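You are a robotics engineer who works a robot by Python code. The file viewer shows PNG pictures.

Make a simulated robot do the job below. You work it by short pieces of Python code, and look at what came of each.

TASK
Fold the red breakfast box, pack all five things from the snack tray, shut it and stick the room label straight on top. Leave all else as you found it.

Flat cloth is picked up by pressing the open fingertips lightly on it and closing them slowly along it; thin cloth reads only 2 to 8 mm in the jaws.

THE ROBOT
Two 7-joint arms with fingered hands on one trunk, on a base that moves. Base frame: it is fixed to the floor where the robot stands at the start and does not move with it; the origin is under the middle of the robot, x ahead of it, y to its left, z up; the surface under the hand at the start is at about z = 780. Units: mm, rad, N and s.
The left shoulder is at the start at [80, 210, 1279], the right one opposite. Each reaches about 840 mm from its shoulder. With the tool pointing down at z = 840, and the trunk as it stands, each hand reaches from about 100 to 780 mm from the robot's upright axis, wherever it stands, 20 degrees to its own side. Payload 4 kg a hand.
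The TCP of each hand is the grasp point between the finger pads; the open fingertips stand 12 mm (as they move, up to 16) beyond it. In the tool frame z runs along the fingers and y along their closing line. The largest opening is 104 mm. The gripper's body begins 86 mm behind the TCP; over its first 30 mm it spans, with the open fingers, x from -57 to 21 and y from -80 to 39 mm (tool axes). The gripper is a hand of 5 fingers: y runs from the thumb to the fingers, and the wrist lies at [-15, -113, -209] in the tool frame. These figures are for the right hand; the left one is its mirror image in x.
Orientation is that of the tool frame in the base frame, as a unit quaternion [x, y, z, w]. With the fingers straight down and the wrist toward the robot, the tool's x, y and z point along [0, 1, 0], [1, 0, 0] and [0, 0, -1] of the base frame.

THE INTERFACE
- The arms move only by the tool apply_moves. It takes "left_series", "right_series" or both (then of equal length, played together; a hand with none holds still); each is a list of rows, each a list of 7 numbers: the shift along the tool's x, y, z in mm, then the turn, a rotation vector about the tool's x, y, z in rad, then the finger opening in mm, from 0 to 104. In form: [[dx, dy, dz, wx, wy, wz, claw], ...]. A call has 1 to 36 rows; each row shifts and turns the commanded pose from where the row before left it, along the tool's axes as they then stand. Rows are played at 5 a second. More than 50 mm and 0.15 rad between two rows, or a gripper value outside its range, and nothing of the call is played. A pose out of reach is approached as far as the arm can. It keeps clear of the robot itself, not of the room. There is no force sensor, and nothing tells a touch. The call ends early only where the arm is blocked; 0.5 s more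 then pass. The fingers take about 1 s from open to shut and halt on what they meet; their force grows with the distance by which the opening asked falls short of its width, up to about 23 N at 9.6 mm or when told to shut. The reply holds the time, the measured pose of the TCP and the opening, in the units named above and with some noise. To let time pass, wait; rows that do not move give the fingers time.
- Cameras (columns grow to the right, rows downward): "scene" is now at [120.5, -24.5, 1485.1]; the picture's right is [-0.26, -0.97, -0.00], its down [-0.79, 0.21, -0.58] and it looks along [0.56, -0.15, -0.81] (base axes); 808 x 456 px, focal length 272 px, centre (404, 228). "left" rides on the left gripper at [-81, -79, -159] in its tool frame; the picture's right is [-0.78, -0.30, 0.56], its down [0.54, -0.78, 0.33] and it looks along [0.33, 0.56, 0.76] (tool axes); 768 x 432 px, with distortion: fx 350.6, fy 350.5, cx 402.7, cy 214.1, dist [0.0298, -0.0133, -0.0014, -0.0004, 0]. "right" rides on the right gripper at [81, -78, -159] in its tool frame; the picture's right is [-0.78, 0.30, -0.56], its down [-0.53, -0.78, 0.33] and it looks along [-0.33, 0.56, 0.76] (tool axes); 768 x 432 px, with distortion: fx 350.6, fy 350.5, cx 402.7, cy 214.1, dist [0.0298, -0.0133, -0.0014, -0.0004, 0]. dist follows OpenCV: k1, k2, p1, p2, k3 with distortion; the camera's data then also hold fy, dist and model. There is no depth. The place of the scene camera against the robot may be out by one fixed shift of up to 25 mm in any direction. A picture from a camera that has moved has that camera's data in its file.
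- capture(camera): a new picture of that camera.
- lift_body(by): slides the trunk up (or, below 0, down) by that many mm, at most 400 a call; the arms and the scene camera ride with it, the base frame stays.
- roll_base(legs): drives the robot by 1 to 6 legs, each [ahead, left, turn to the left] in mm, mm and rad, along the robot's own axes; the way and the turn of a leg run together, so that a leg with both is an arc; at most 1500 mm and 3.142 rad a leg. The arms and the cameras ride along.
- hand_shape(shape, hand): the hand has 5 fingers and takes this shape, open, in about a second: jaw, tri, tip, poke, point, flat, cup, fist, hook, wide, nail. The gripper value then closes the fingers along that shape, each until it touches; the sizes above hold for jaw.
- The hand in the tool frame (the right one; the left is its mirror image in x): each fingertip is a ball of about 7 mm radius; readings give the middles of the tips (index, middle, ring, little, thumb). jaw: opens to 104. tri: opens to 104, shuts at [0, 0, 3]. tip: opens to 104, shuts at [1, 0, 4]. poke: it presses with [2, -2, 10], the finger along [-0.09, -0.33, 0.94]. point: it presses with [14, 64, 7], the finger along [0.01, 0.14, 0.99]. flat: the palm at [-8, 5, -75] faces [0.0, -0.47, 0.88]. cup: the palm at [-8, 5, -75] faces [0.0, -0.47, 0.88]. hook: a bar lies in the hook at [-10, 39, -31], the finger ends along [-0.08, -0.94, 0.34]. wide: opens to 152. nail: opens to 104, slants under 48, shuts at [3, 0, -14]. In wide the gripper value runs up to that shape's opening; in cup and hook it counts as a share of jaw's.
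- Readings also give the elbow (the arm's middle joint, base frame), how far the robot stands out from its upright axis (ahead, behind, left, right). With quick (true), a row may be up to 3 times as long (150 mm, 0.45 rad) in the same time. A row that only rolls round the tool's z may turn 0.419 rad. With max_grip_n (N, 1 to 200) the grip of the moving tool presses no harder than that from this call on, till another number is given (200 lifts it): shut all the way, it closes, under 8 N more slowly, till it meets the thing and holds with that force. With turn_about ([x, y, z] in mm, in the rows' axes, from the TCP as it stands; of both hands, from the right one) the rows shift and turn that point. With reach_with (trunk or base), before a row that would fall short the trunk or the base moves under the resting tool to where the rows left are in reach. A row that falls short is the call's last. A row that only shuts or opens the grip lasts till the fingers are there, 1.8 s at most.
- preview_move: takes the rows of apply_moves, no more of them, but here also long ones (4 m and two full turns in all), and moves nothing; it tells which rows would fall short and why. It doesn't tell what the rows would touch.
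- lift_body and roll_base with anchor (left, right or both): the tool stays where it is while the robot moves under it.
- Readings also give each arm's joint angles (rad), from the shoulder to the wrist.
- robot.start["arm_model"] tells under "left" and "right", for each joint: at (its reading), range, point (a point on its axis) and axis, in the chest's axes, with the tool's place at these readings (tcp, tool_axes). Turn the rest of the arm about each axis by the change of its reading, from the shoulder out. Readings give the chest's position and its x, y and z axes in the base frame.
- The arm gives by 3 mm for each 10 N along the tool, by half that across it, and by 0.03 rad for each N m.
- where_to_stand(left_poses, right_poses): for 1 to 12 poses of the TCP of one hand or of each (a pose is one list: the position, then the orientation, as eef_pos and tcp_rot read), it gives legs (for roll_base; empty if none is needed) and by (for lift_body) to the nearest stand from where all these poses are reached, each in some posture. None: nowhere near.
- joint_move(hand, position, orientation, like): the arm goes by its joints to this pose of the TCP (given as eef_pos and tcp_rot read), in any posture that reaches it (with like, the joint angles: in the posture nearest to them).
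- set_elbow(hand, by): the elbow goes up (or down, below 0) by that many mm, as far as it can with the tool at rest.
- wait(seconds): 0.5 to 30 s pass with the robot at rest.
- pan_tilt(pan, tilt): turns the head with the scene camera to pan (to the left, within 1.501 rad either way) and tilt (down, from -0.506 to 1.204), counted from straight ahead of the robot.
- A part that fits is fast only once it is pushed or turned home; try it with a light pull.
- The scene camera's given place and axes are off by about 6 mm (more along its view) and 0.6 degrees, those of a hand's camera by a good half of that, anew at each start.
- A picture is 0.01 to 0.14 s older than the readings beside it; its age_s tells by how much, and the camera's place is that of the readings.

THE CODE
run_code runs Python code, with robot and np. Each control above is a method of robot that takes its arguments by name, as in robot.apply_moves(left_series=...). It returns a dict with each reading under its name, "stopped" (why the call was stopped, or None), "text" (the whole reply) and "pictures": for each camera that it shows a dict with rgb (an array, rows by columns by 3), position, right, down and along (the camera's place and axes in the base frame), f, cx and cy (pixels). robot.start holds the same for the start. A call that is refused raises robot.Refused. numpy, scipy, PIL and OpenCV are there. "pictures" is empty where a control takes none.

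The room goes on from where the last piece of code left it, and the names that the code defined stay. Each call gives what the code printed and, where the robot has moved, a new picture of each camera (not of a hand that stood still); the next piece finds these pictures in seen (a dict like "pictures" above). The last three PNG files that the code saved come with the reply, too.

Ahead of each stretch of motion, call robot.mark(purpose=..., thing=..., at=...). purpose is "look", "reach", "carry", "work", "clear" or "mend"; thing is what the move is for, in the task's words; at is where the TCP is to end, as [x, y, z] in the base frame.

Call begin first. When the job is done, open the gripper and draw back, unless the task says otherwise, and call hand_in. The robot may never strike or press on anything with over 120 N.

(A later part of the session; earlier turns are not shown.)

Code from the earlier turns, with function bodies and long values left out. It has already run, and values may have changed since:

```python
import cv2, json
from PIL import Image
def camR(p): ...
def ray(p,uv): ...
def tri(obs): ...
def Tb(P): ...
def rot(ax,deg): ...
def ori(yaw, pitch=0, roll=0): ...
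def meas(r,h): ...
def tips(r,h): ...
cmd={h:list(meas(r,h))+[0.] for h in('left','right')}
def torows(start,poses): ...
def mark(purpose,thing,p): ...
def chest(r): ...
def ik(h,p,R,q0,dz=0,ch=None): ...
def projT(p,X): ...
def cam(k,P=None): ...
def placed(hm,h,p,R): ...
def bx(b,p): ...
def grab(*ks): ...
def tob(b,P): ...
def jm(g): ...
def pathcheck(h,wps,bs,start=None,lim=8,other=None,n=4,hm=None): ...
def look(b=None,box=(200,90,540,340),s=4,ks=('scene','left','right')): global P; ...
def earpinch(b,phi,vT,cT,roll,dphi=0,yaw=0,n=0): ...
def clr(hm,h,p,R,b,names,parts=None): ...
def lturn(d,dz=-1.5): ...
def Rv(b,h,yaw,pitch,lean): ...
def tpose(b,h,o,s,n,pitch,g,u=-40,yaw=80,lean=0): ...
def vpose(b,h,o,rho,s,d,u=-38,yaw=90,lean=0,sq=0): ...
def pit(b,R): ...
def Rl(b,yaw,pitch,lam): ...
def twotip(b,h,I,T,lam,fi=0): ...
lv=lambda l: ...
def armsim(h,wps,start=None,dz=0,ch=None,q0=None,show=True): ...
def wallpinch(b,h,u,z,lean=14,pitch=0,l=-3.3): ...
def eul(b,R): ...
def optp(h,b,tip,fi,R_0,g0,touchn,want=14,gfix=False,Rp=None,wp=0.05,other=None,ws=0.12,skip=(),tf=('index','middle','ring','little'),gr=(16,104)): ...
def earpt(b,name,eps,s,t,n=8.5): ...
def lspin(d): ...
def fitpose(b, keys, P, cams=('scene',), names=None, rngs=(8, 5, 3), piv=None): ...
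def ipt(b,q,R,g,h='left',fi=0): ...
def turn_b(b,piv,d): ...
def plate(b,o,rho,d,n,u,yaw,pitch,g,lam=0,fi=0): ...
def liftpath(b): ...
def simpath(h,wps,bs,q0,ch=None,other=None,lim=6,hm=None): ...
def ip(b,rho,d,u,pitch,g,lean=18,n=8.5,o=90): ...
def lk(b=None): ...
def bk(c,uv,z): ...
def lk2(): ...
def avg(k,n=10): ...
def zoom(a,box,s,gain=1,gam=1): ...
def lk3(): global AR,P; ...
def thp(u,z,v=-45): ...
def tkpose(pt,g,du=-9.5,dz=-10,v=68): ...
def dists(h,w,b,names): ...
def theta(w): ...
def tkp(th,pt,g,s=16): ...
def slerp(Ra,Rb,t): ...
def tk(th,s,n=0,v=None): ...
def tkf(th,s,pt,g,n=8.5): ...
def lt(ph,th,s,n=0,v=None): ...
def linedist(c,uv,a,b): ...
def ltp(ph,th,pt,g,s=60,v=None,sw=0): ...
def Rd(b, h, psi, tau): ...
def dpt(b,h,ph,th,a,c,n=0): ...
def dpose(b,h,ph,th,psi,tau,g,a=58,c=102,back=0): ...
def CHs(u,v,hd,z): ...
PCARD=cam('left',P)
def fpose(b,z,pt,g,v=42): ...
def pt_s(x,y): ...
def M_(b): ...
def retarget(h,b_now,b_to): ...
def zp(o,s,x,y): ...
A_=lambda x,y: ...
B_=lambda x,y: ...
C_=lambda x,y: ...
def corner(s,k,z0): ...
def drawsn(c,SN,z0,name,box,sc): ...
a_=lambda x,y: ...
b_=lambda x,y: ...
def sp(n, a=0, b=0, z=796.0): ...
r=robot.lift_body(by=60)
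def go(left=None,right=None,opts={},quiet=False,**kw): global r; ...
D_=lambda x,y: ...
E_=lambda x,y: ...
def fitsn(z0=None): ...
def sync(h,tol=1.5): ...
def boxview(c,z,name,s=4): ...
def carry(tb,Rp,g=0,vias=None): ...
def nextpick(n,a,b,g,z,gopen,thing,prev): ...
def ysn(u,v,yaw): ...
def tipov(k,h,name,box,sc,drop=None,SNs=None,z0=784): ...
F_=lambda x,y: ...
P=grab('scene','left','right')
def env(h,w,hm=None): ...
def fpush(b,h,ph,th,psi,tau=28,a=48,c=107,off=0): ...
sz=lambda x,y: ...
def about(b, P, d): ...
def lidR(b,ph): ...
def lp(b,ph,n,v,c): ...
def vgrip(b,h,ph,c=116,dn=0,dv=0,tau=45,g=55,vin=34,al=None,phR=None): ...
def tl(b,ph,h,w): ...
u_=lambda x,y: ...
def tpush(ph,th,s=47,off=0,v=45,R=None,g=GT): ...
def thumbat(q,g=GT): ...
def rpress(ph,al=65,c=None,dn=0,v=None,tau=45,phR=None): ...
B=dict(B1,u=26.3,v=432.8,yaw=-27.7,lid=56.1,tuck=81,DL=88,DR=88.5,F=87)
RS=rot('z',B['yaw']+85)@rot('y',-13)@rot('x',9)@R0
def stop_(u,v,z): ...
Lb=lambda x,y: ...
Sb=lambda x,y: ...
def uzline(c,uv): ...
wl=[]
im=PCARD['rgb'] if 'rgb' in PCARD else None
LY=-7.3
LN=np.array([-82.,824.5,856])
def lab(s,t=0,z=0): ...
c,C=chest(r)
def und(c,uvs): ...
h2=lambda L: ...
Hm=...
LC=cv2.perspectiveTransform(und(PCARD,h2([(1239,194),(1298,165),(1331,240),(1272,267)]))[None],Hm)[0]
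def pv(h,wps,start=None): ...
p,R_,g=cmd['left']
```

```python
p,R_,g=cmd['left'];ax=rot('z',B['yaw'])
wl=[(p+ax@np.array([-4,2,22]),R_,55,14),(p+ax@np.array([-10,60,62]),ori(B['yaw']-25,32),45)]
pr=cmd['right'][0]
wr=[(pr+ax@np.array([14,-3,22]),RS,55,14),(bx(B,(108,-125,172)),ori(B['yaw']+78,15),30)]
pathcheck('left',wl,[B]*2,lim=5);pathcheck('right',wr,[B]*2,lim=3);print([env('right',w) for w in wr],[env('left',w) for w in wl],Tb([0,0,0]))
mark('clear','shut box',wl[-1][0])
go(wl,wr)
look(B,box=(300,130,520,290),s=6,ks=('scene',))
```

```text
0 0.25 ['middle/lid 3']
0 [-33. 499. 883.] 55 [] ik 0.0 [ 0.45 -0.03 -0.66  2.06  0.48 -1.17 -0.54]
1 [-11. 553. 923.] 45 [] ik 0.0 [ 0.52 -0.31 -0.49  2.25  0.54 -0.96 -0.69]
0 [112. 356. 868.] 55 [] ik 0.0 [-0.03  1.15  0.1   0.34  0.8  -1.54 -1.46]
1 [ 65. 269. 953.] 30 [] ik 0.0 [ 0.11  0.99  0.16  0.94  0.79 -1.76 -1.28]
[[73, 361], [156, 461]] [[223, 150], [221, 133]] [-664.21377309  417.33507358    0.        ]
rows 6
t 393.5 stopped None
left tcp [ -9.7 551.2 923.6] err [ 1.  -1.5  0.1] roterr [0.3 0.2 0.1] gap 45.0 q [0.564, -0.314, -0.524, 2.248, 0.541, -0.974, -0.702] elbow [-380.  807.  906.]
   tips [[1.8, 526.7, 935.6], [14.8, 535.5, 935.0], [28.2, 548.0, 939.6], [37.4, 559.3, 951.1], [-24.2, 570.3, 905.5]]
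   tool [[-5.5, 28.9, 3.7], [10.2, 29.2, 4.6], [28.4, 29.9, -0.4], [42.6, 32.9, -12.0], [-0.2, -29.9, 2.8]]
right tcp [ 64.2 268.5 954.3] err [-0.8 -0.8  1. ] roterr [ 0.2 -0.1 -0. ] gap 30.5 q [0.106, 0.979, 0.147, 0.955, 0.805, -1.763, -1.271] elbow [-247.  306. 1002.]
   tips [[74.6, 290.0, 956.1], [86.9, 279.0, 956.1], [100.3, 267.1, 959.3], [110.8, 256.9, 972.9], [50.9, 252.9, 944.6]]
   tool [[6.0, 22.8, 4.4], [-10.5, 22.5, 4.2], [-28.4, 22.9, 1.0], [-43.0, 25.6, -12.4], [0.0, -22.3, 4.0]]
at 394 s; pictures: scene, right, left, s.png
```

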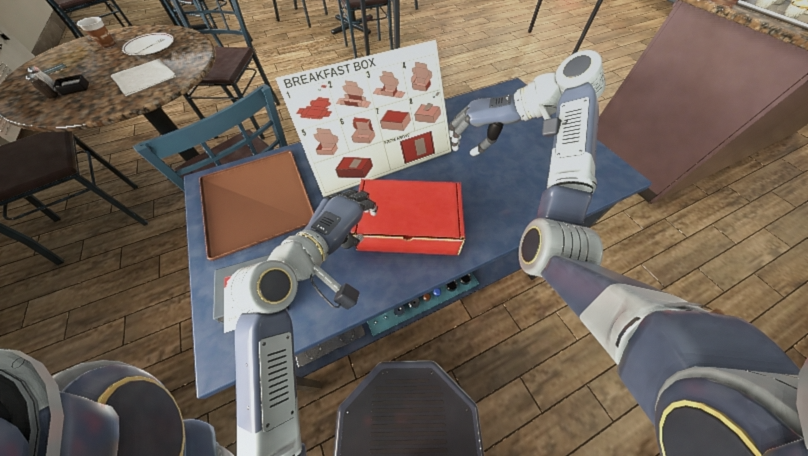

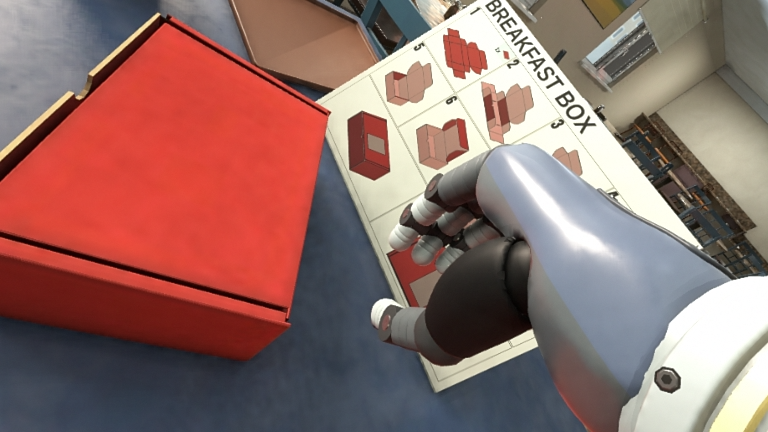

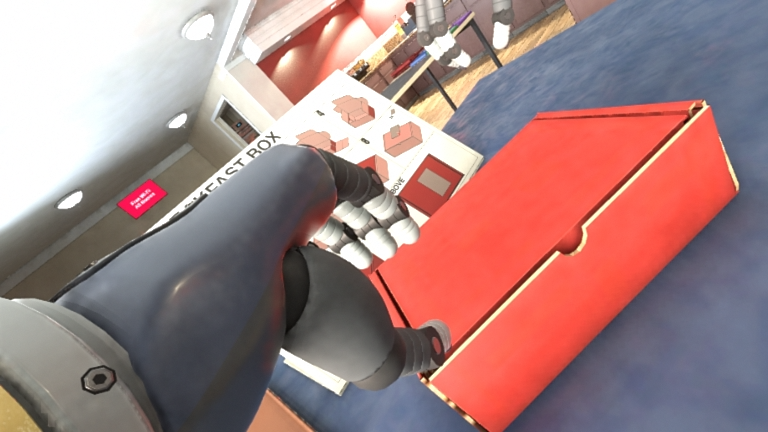

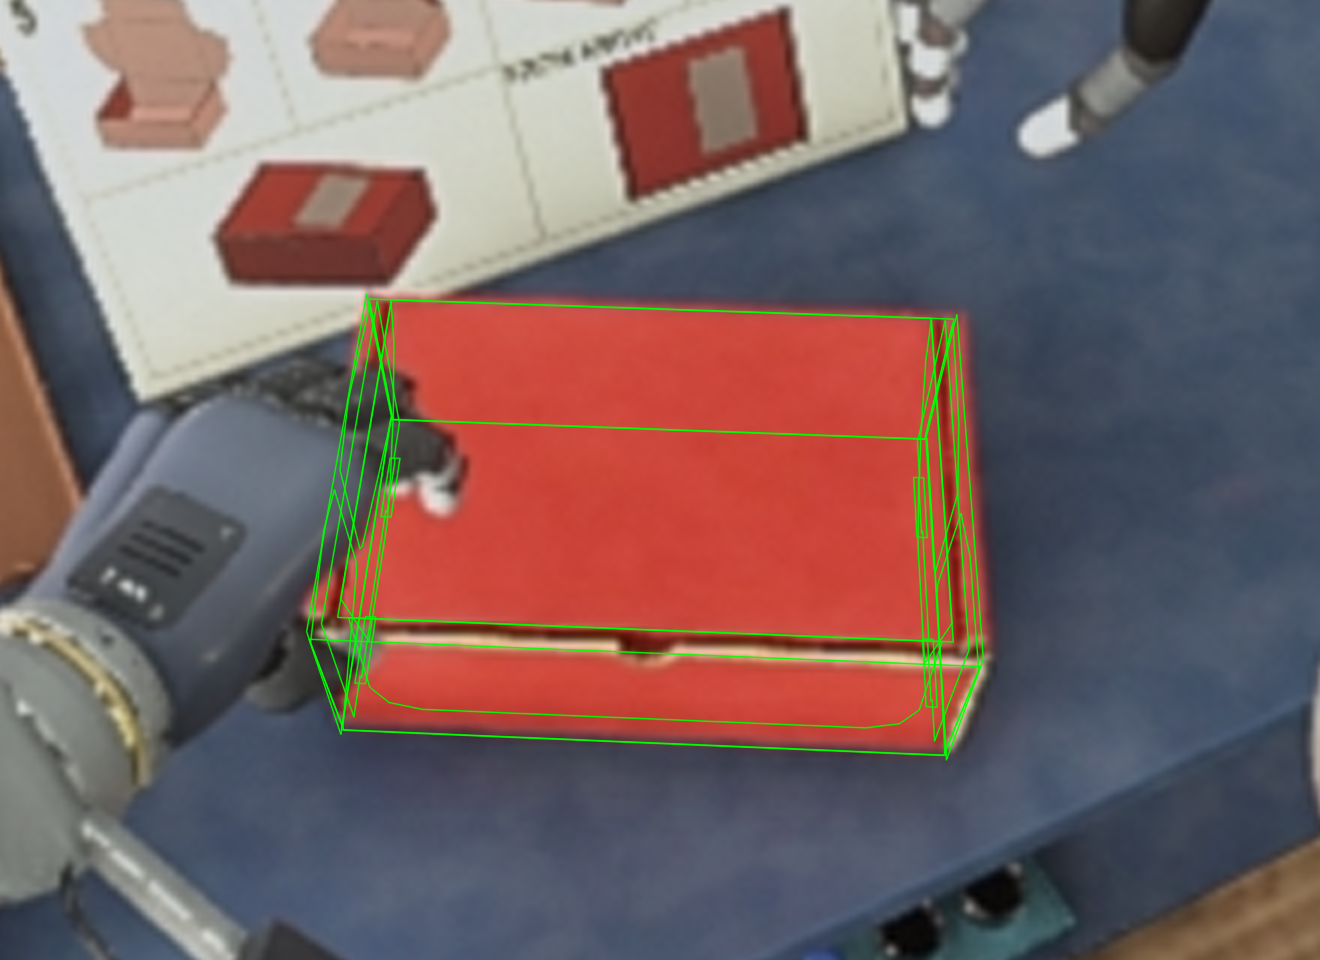

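```python
PBX=dict(P);cr_=cam('right',P);cl_=cam('left',P);cs_=cam('scene',P)
AR=avg('right',4);AL=avg('left',4);AS=avg('scene',8)
Image.fromarray(zoom(AR,(0,0,360,380),3.5,1.3)).save('a.png')
Image.fromarray(zoom(AL,(360,80,768,432),3.5)).save('b.png')
Image.fromarray(zoom(AS,(340,170,480,265),10)).save('c.png')
```

```text
at 394 s; pictures: a.png, b.png, c.png
```

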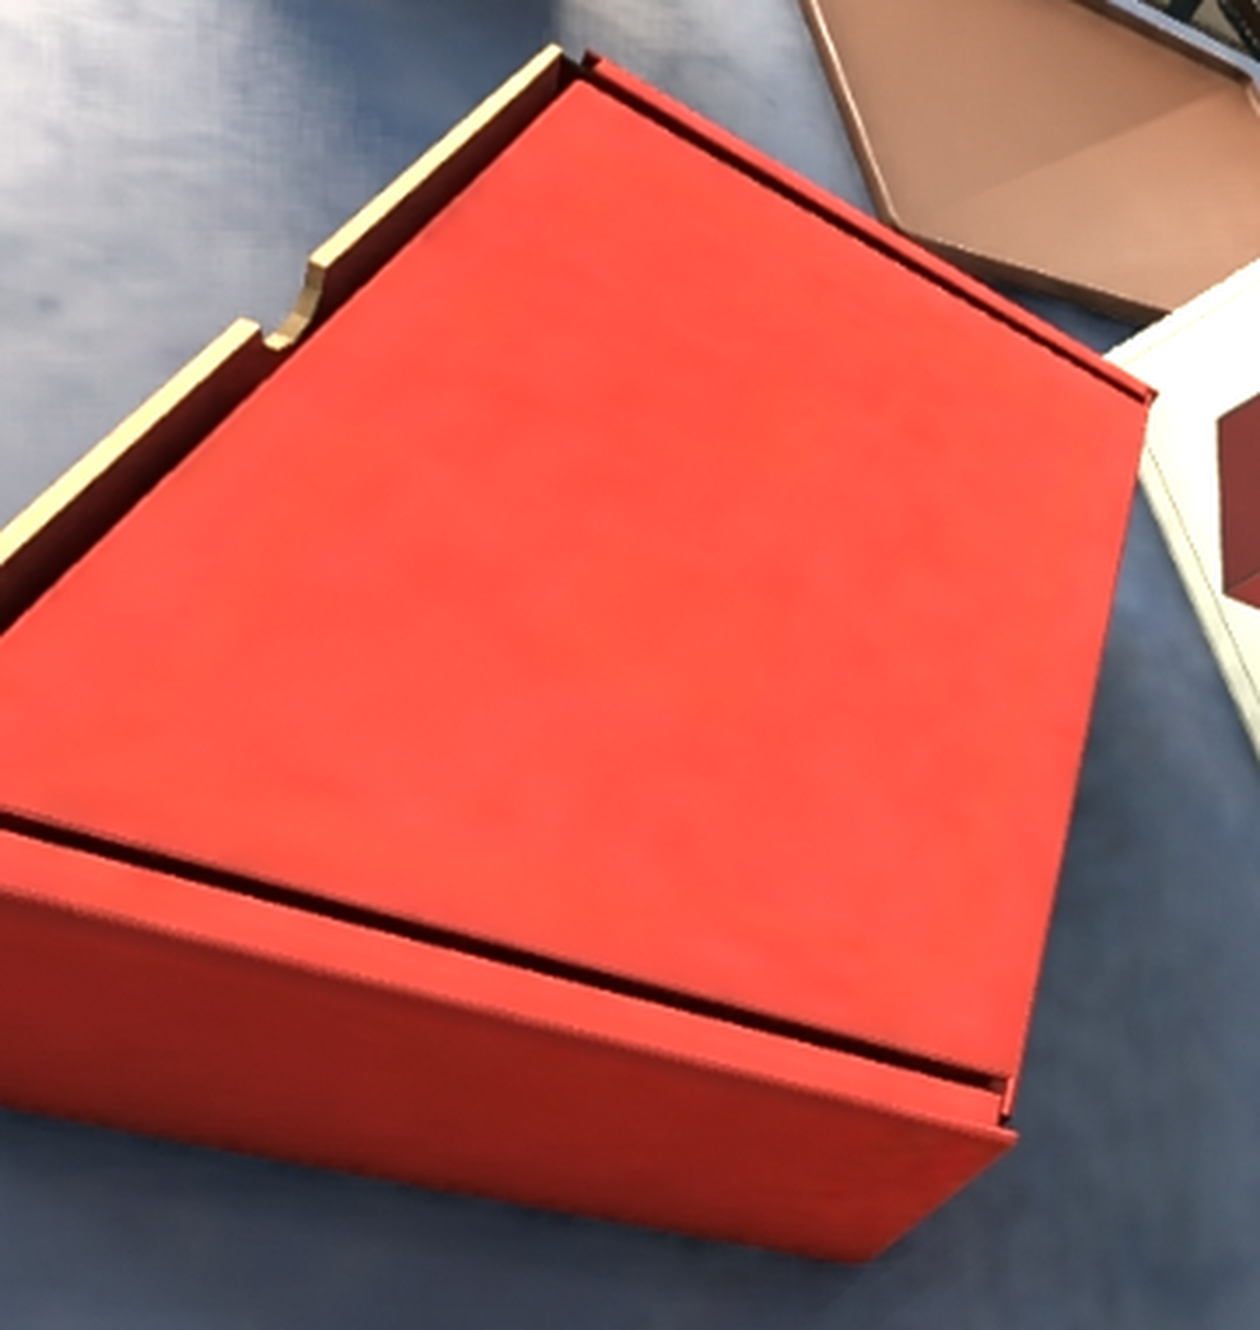

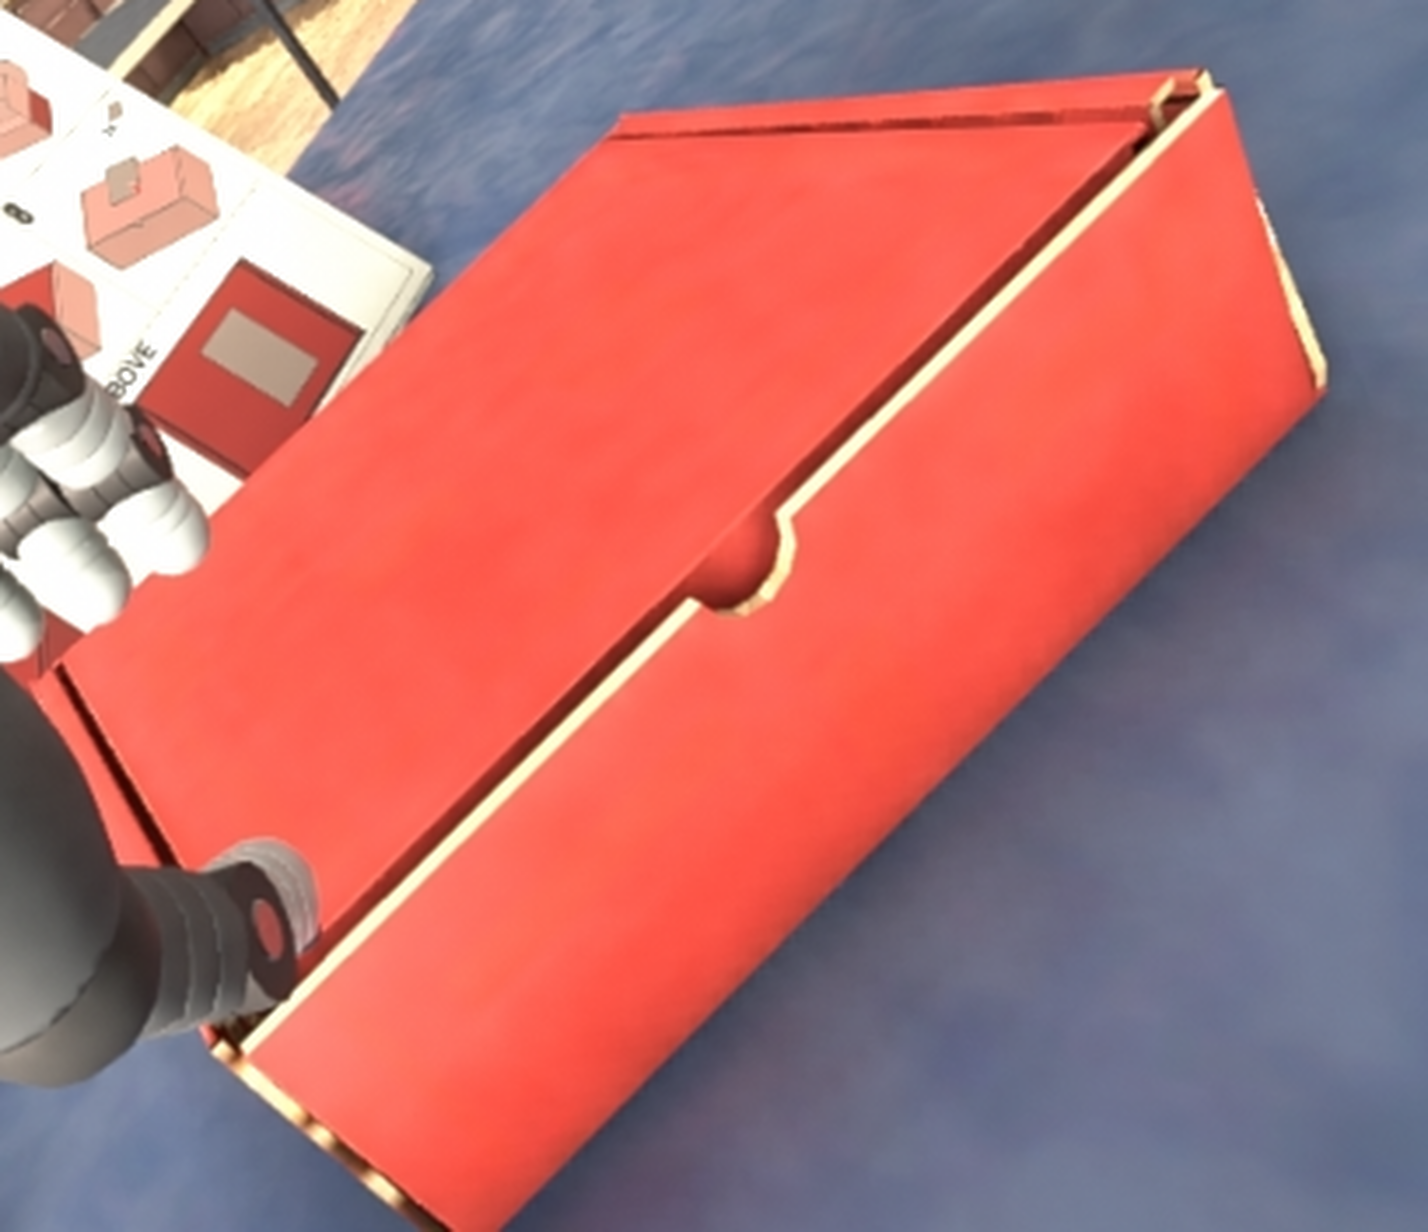

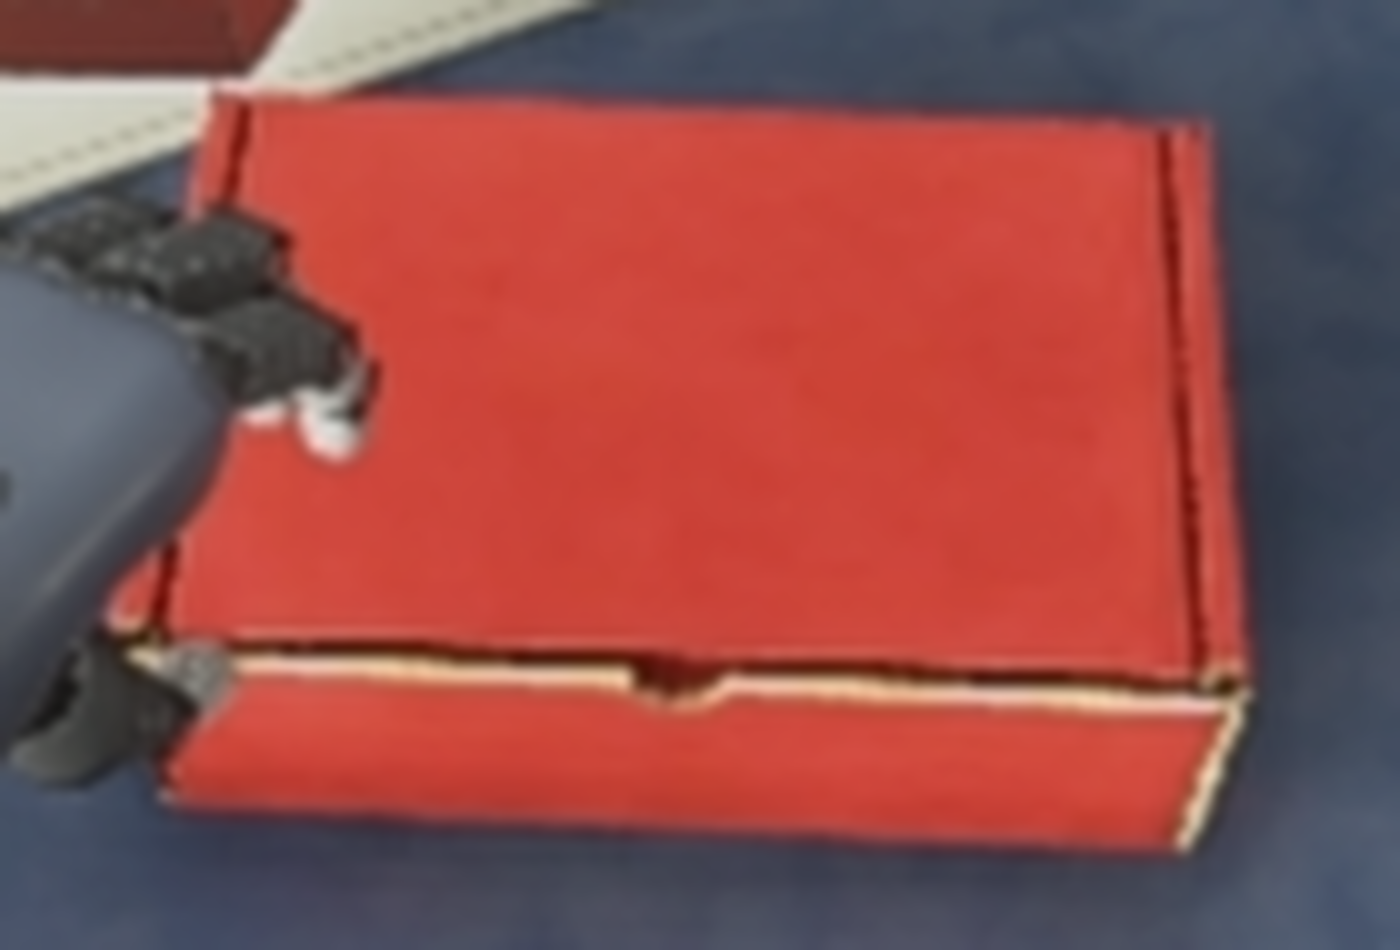

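```python
Ra=lambda x,y:(cr_,zp((0,0),3.5,x,y));La=lambda x,y:(cl_,zp((360,80),3.5,x,y));Sa=lambda x,y:(cs_,zp((340,170),10,x,y))
LIDC={}
for n,o in {'FL':[Ra(580,80),Sa(172,628)],'FR':[La(1143,122),Sa(1190,668)],'BR':[Ra(1012,1075),La(608,140),Sa(1158,122)],'BL':[Ra(1148,405),Sa(253,97)],'wallBR':[Ra(1018,1137),La(622,114),Sa(1212,122)],'notchL':[Ra(315,262),La(695,600),Sa(632,680)],'notchR':[Ra(250,322),La(783,514),Sa(725,685)]}.items():
    X,e=tri(o);LIDC[n]=Tb(X);print(n,Tb(X).round(1),tob(B,Tb(X)).round(1),np.round(e,1))
mark('reach','room label on the dispenser',lab(12))
r=robot.roll_base(legs=[[-110,0,0]]);print(r['stopped'],r['robot x, y, heading'])
for h in cmd: cmd[h]=list(meas(r,h))+[cmd[h][2]]
print(cmd['left'][0],cmd['right'][0],chest(r)[0])
look(B,box=(200,100,540,300),s=4,ks=('scene',))
```

```text
FL [ 16.9 565.4 862.3] [-75.1 112.6  81. ] [0. 0.]
FR [-91.4 363.1 857.4] [ -74.2 -116.9   76.1] [2.2 2.2]
BR [ 47.2 289.1 862.1] [  82.9 -116.1   80.8] [1.5 3.2 2.2]
BL [157.5 491.4 862.9] [ 83.7 114.4  81.6] [0.5 0.5]
wallBR [ 44.  276.9 862.3] [  85.9 -128.3   81. ] [1.9 1.4 1.6]
notchL [-39.6 480.1 860.9] [-84.3  10.7  79.6] [1.2 2.1 2.4]
notchR [-50.1 461.3 860.7] [-84.6 -10.8  79.4] [0.9 1.7 1.7]
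None [217.2, 220.1, -0.781]
[-109.25054425  598.23508638  923.        ] [-34.47569892 316.46169782 952.7       ] [-529.25091709  699.94908155 1188.6       ]
at 395 s; pictures: scene, right, left, s.png
```

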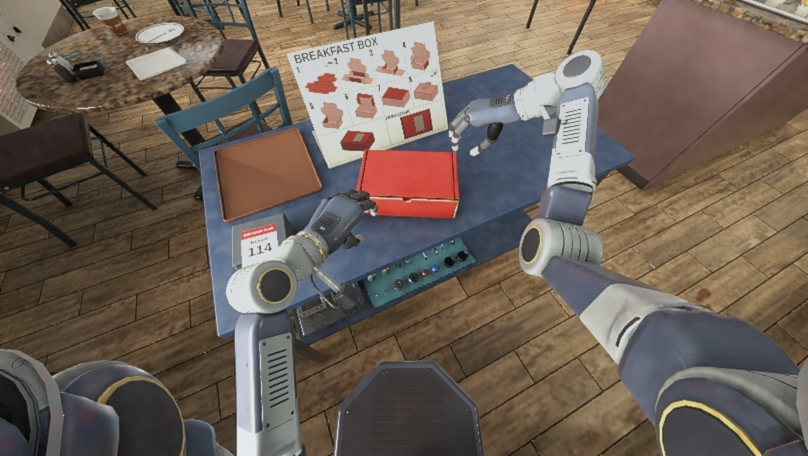

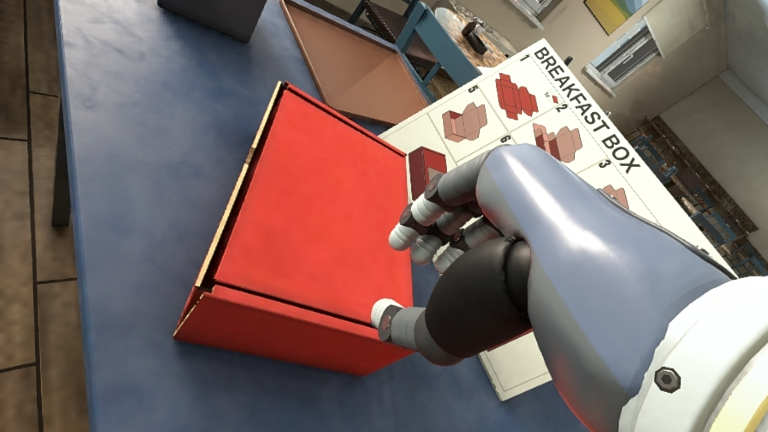

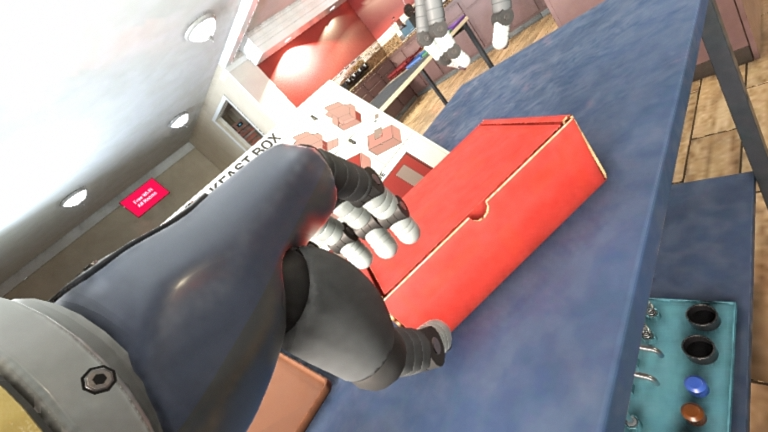

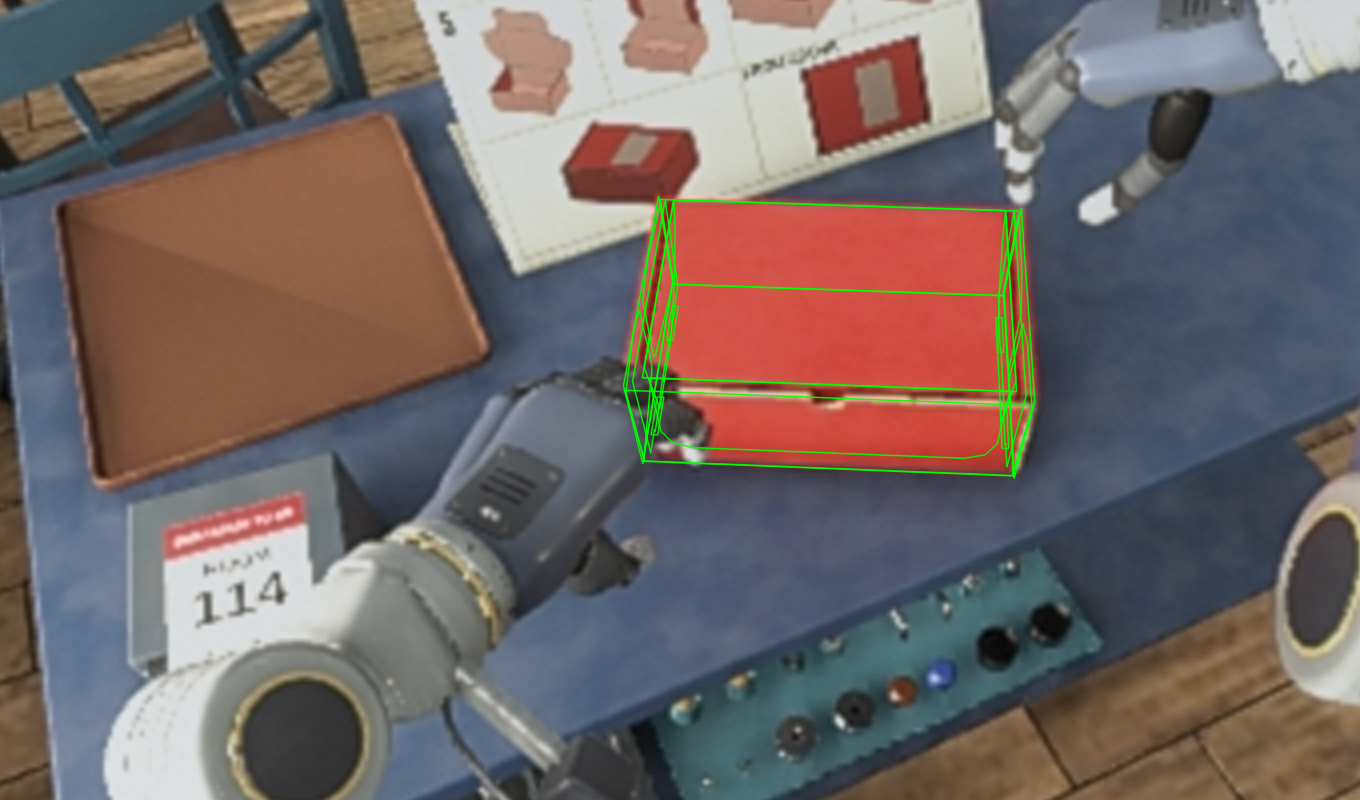

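```python
R1=ori(LY-8,82);p,R_,g=cmd['left']
def boxdist(S_,c,yaw,half):
    q=np.abs((S_[:,:3]-c)@rot('z',yaw))-half;return np.linalg.norm(np.maximum(q,0),axis=1)+np.minimum(q.max(1),0)-S_[:,3]
def labclear(w):
    hm=jm(w[2]);S_=placed(hm,'left',w[0],w[1]);o={}
    for n,d in {'disp':boxdist(S_,lab(84,0,-38.5),LY,np.array([54,55,37.5])),'label':boxdist(S_,lab(57,0,0),LY,np.array([57,38,.3])),'table':boxdist(S_,np.array([160,330,750.]),0,np.array([311,620,30]))}.items(): o[n]=(hm[0][d.argmin()],round(float(d.min())))
    return o
wl=[(np.array([-138,700,900.]),slerp(R_,R1,.45),40),(lab(-50,-25,10),slerp(R_,R1,.9),34),(lab(-32,-3,1),R1,34,22)]
pp=(p,R_,g)
for w in wl+[(lab(9,-6,0),R1,34)]:
    for t in (.33,.66,1): print(t,labclear((pp[0]+(w[0]-pp[0])*t,slerp(pp[1],w[1],t),w[2])))
    pp=w
pathcheck('left',wl,[B]*3,lim=10)
R2=ori(B['yaw']-8,62)
pv('left',wl+[(lab(9,-6,0),R1,30),(lab(-40,0,40),R1,0),(bx(B,(-70,120,160)),slerp(R1,R2,.6),0),(bx(B,(-42,-18,110)),R2,0)])
```

```text
0.33 {'disp': ('thumb', 137), 'label': ('palm', 134), 'table': ('thumb', 108)}
0.66 {'disp': ('little', 113), 'label': ('thumb', 116), 'table': ('thumb', 98)}
1 {'disp': ('little', 94), 'label': ('little', 93), 'table': ('thumb', 88)}
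0.33 {'disp': ('ring', 74), 'label': ('ring', 65), 'table': ('thumb', 78)}
0.66 {'disp': ('middle', 69), 'label': ('thumb', 48), 'table': ('thumb', 65)}
1 {'disp': ('middle', 70), 'label': ('middle', 44), 'table': ('thumb', 51)}
0.33 {'disp': ('middle', 64), 'label': ('middle', 38), 'table': ('thenar', 45)}
0.66 {'disp': ('middle', 58), 'label': ('middle', 32), 'table': ('thenar', 37)}
1 {'disp': ('middle', 52), 'label': ('middle', 26), 'table': ('thenar', 31)}
0.33 {'disp': ('middle', 40), 'label': ('middle', 19), 'table': ('thenar', 29)}
0.66 {'disp': ('thumb', 28), 'label': ('middle', 16), 'table': ('thenar', 28)}
1 {'disp': ('thumb', 14), 'label': ('middle', 16), 'table': ('thenar', 28)}
0 [-138.  700.  900.] 40 [] ik 0.0 [ 1.04 -0.91 -0.15  2.11  1.65 -1.14 -2.06]
1 [-135.  806.  866.] 34 [] ik 0.0 [ 1.26 -0.69  0.03  1.6   2.15 -1.56 -2.34]
2 [-114.  826.  857.] 34 [] ik 0.0 [ 1.3  -0.59 -0.03  1.47  2.23 -1.57 -2.39]
every row is in reach
left fingertips at the last pose, as now bent (base frame): [[621.0, -221.0, 915.0], [635.0, -211.0, 915.0], [647.0, -199.0, 918.0], [655.0, -183.0, 925.0], [610.0, -194.0, 863.0]]
at 395 s; pictures: scene
```

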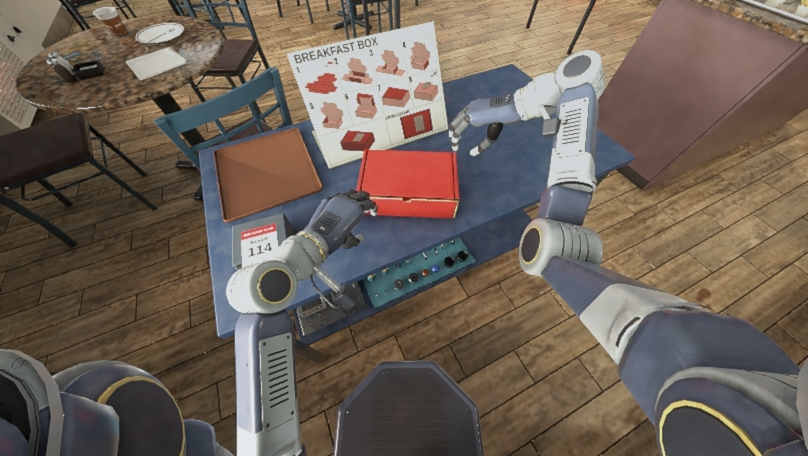

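```python
go(wl)
P=grab('scene','left','right')
def labov(c,name,box,sc,cs=None):
    im=cv2.resize(c['rgb'],None,fx=sc,fy=sc,interpolation=cv2.INTER_CUBIC)
    cs=np.array([lab(0,37.5),lab(0,-37.5),lab(115,-37.5),lab(115,37.5)]) if cs is None else cs
    for a,b in zip(cs,np.roll(cs,-1,0)):
        uv=(projT(c,np.linspace(a,b,8))+.5)*sc-.5;cv2.polylines(im,[np.round(uv*8).astype(np.int32)],False,(0,255,0),1,cv2.LINE_AA,3)
    Image.fromarray(im[int(box[1]*sc):int(box[3]*sc),int(box[0]*sc):int(box[2]*sc)]).save(name)
labov(cam('left',P),'l.png',(300,100,650,400),4);labov(cam('scene',P),'s.png',(200,200,320,320),9)
```

```text
rows 9
t 400.2 stopped None
left tcp [-113.2  825.9  856.7] err [ 0.9  0.3 -0.3] roterr [-0.1 -0.1  0.1] gap 32.7 q [-0.288, -0.707, 0.22, 1.466, 0.339, 1.306, -0.108] elbow [-530.  992.  972.]
   tips [[-107.5, 818.6, 879.9], [-103.4, 834.5, 879.7], [-102.7, 852.1, 881.9], [-109.6, 870.1, 885.0], [-113.9, 827.0, 830.9]]
   tool [[-5.6, 24.0, 4.1], [10.9, 23.8, 4.0], [28.0, 25.4, -0.2], [43.6, 26.9, -11.9], [0.9, -25.7, 2.5]]
at 400 s; pictures: scene, left, l.png, s.png
```

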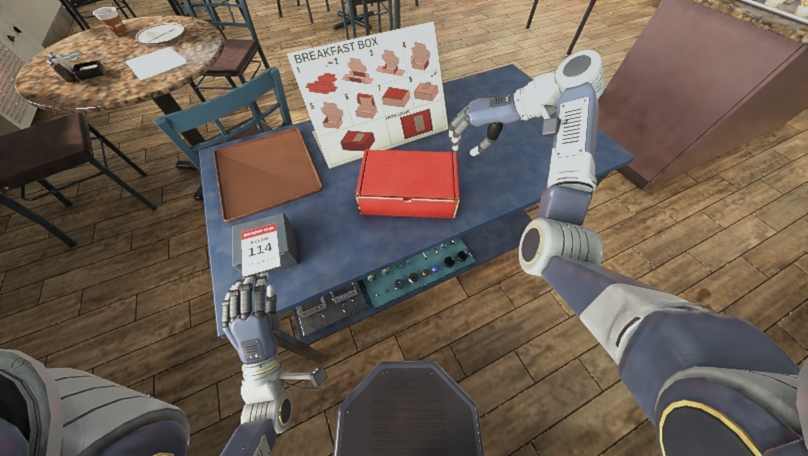

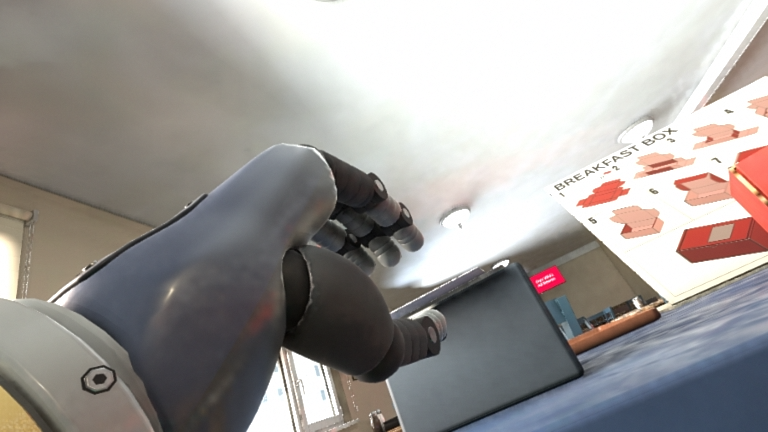

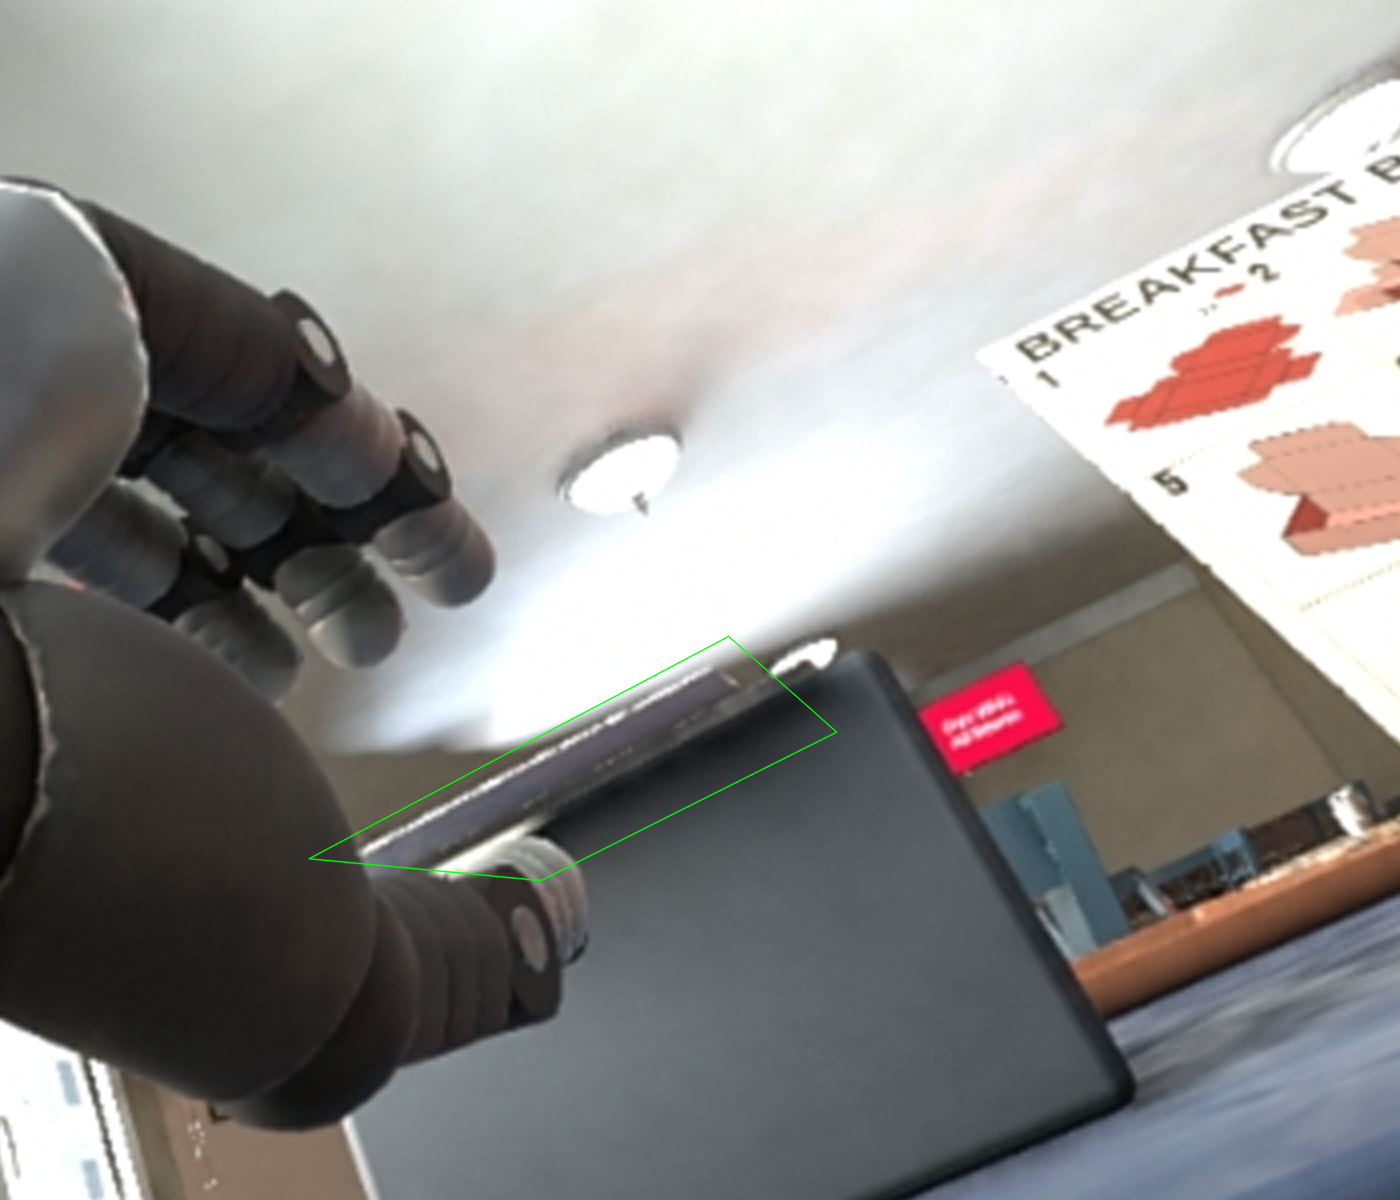

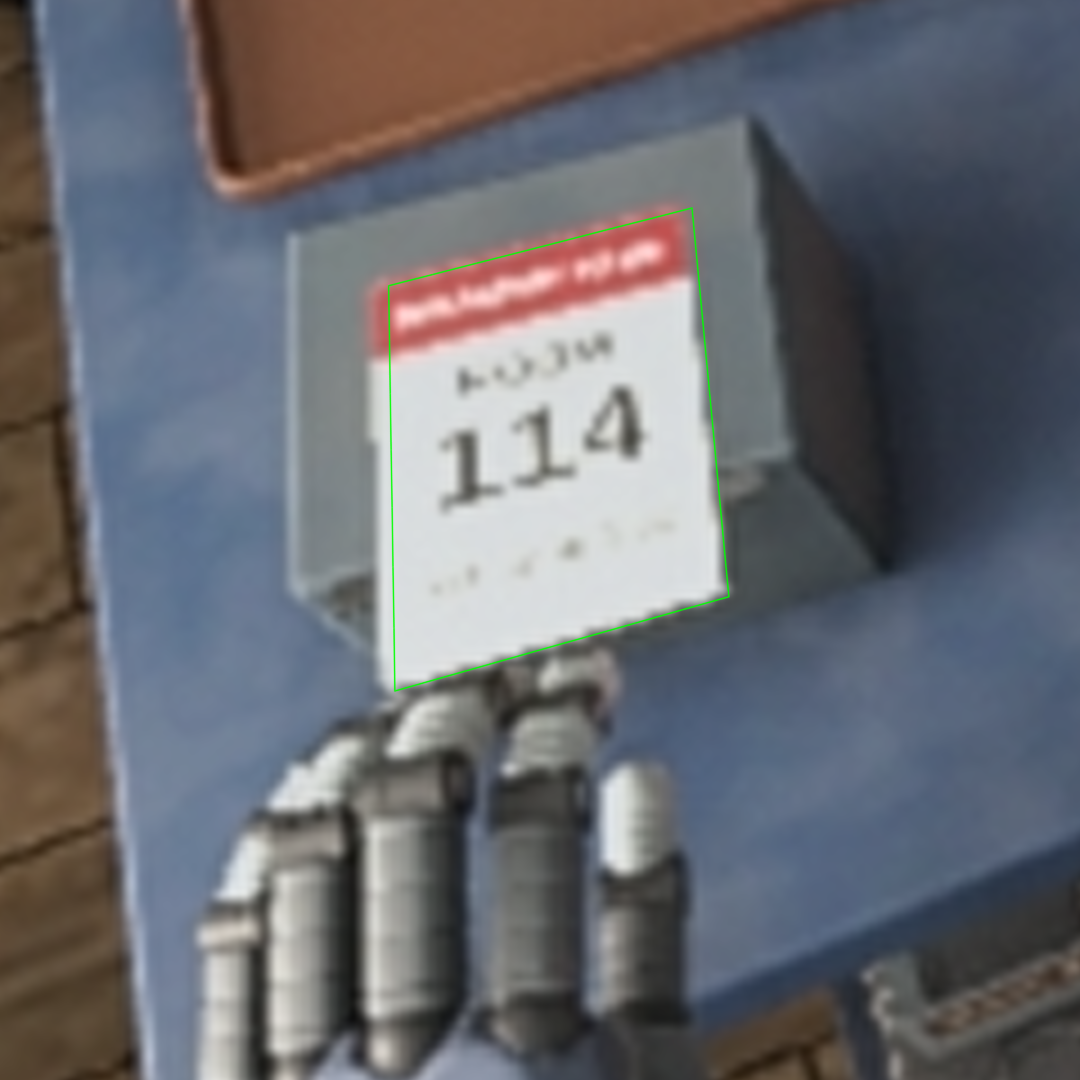

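```python
AL=avg('left',8);AS=avg('scene',8)
Image.fromarray(zoom(AL,(380,245,540,335),10,1.6,.8)).save('a.png')
Image.fromarray(zoom(AS,(220,205,310,290),13)).save('b.png')
```

```text
at 400 s; pictures: a.png, b.png
```

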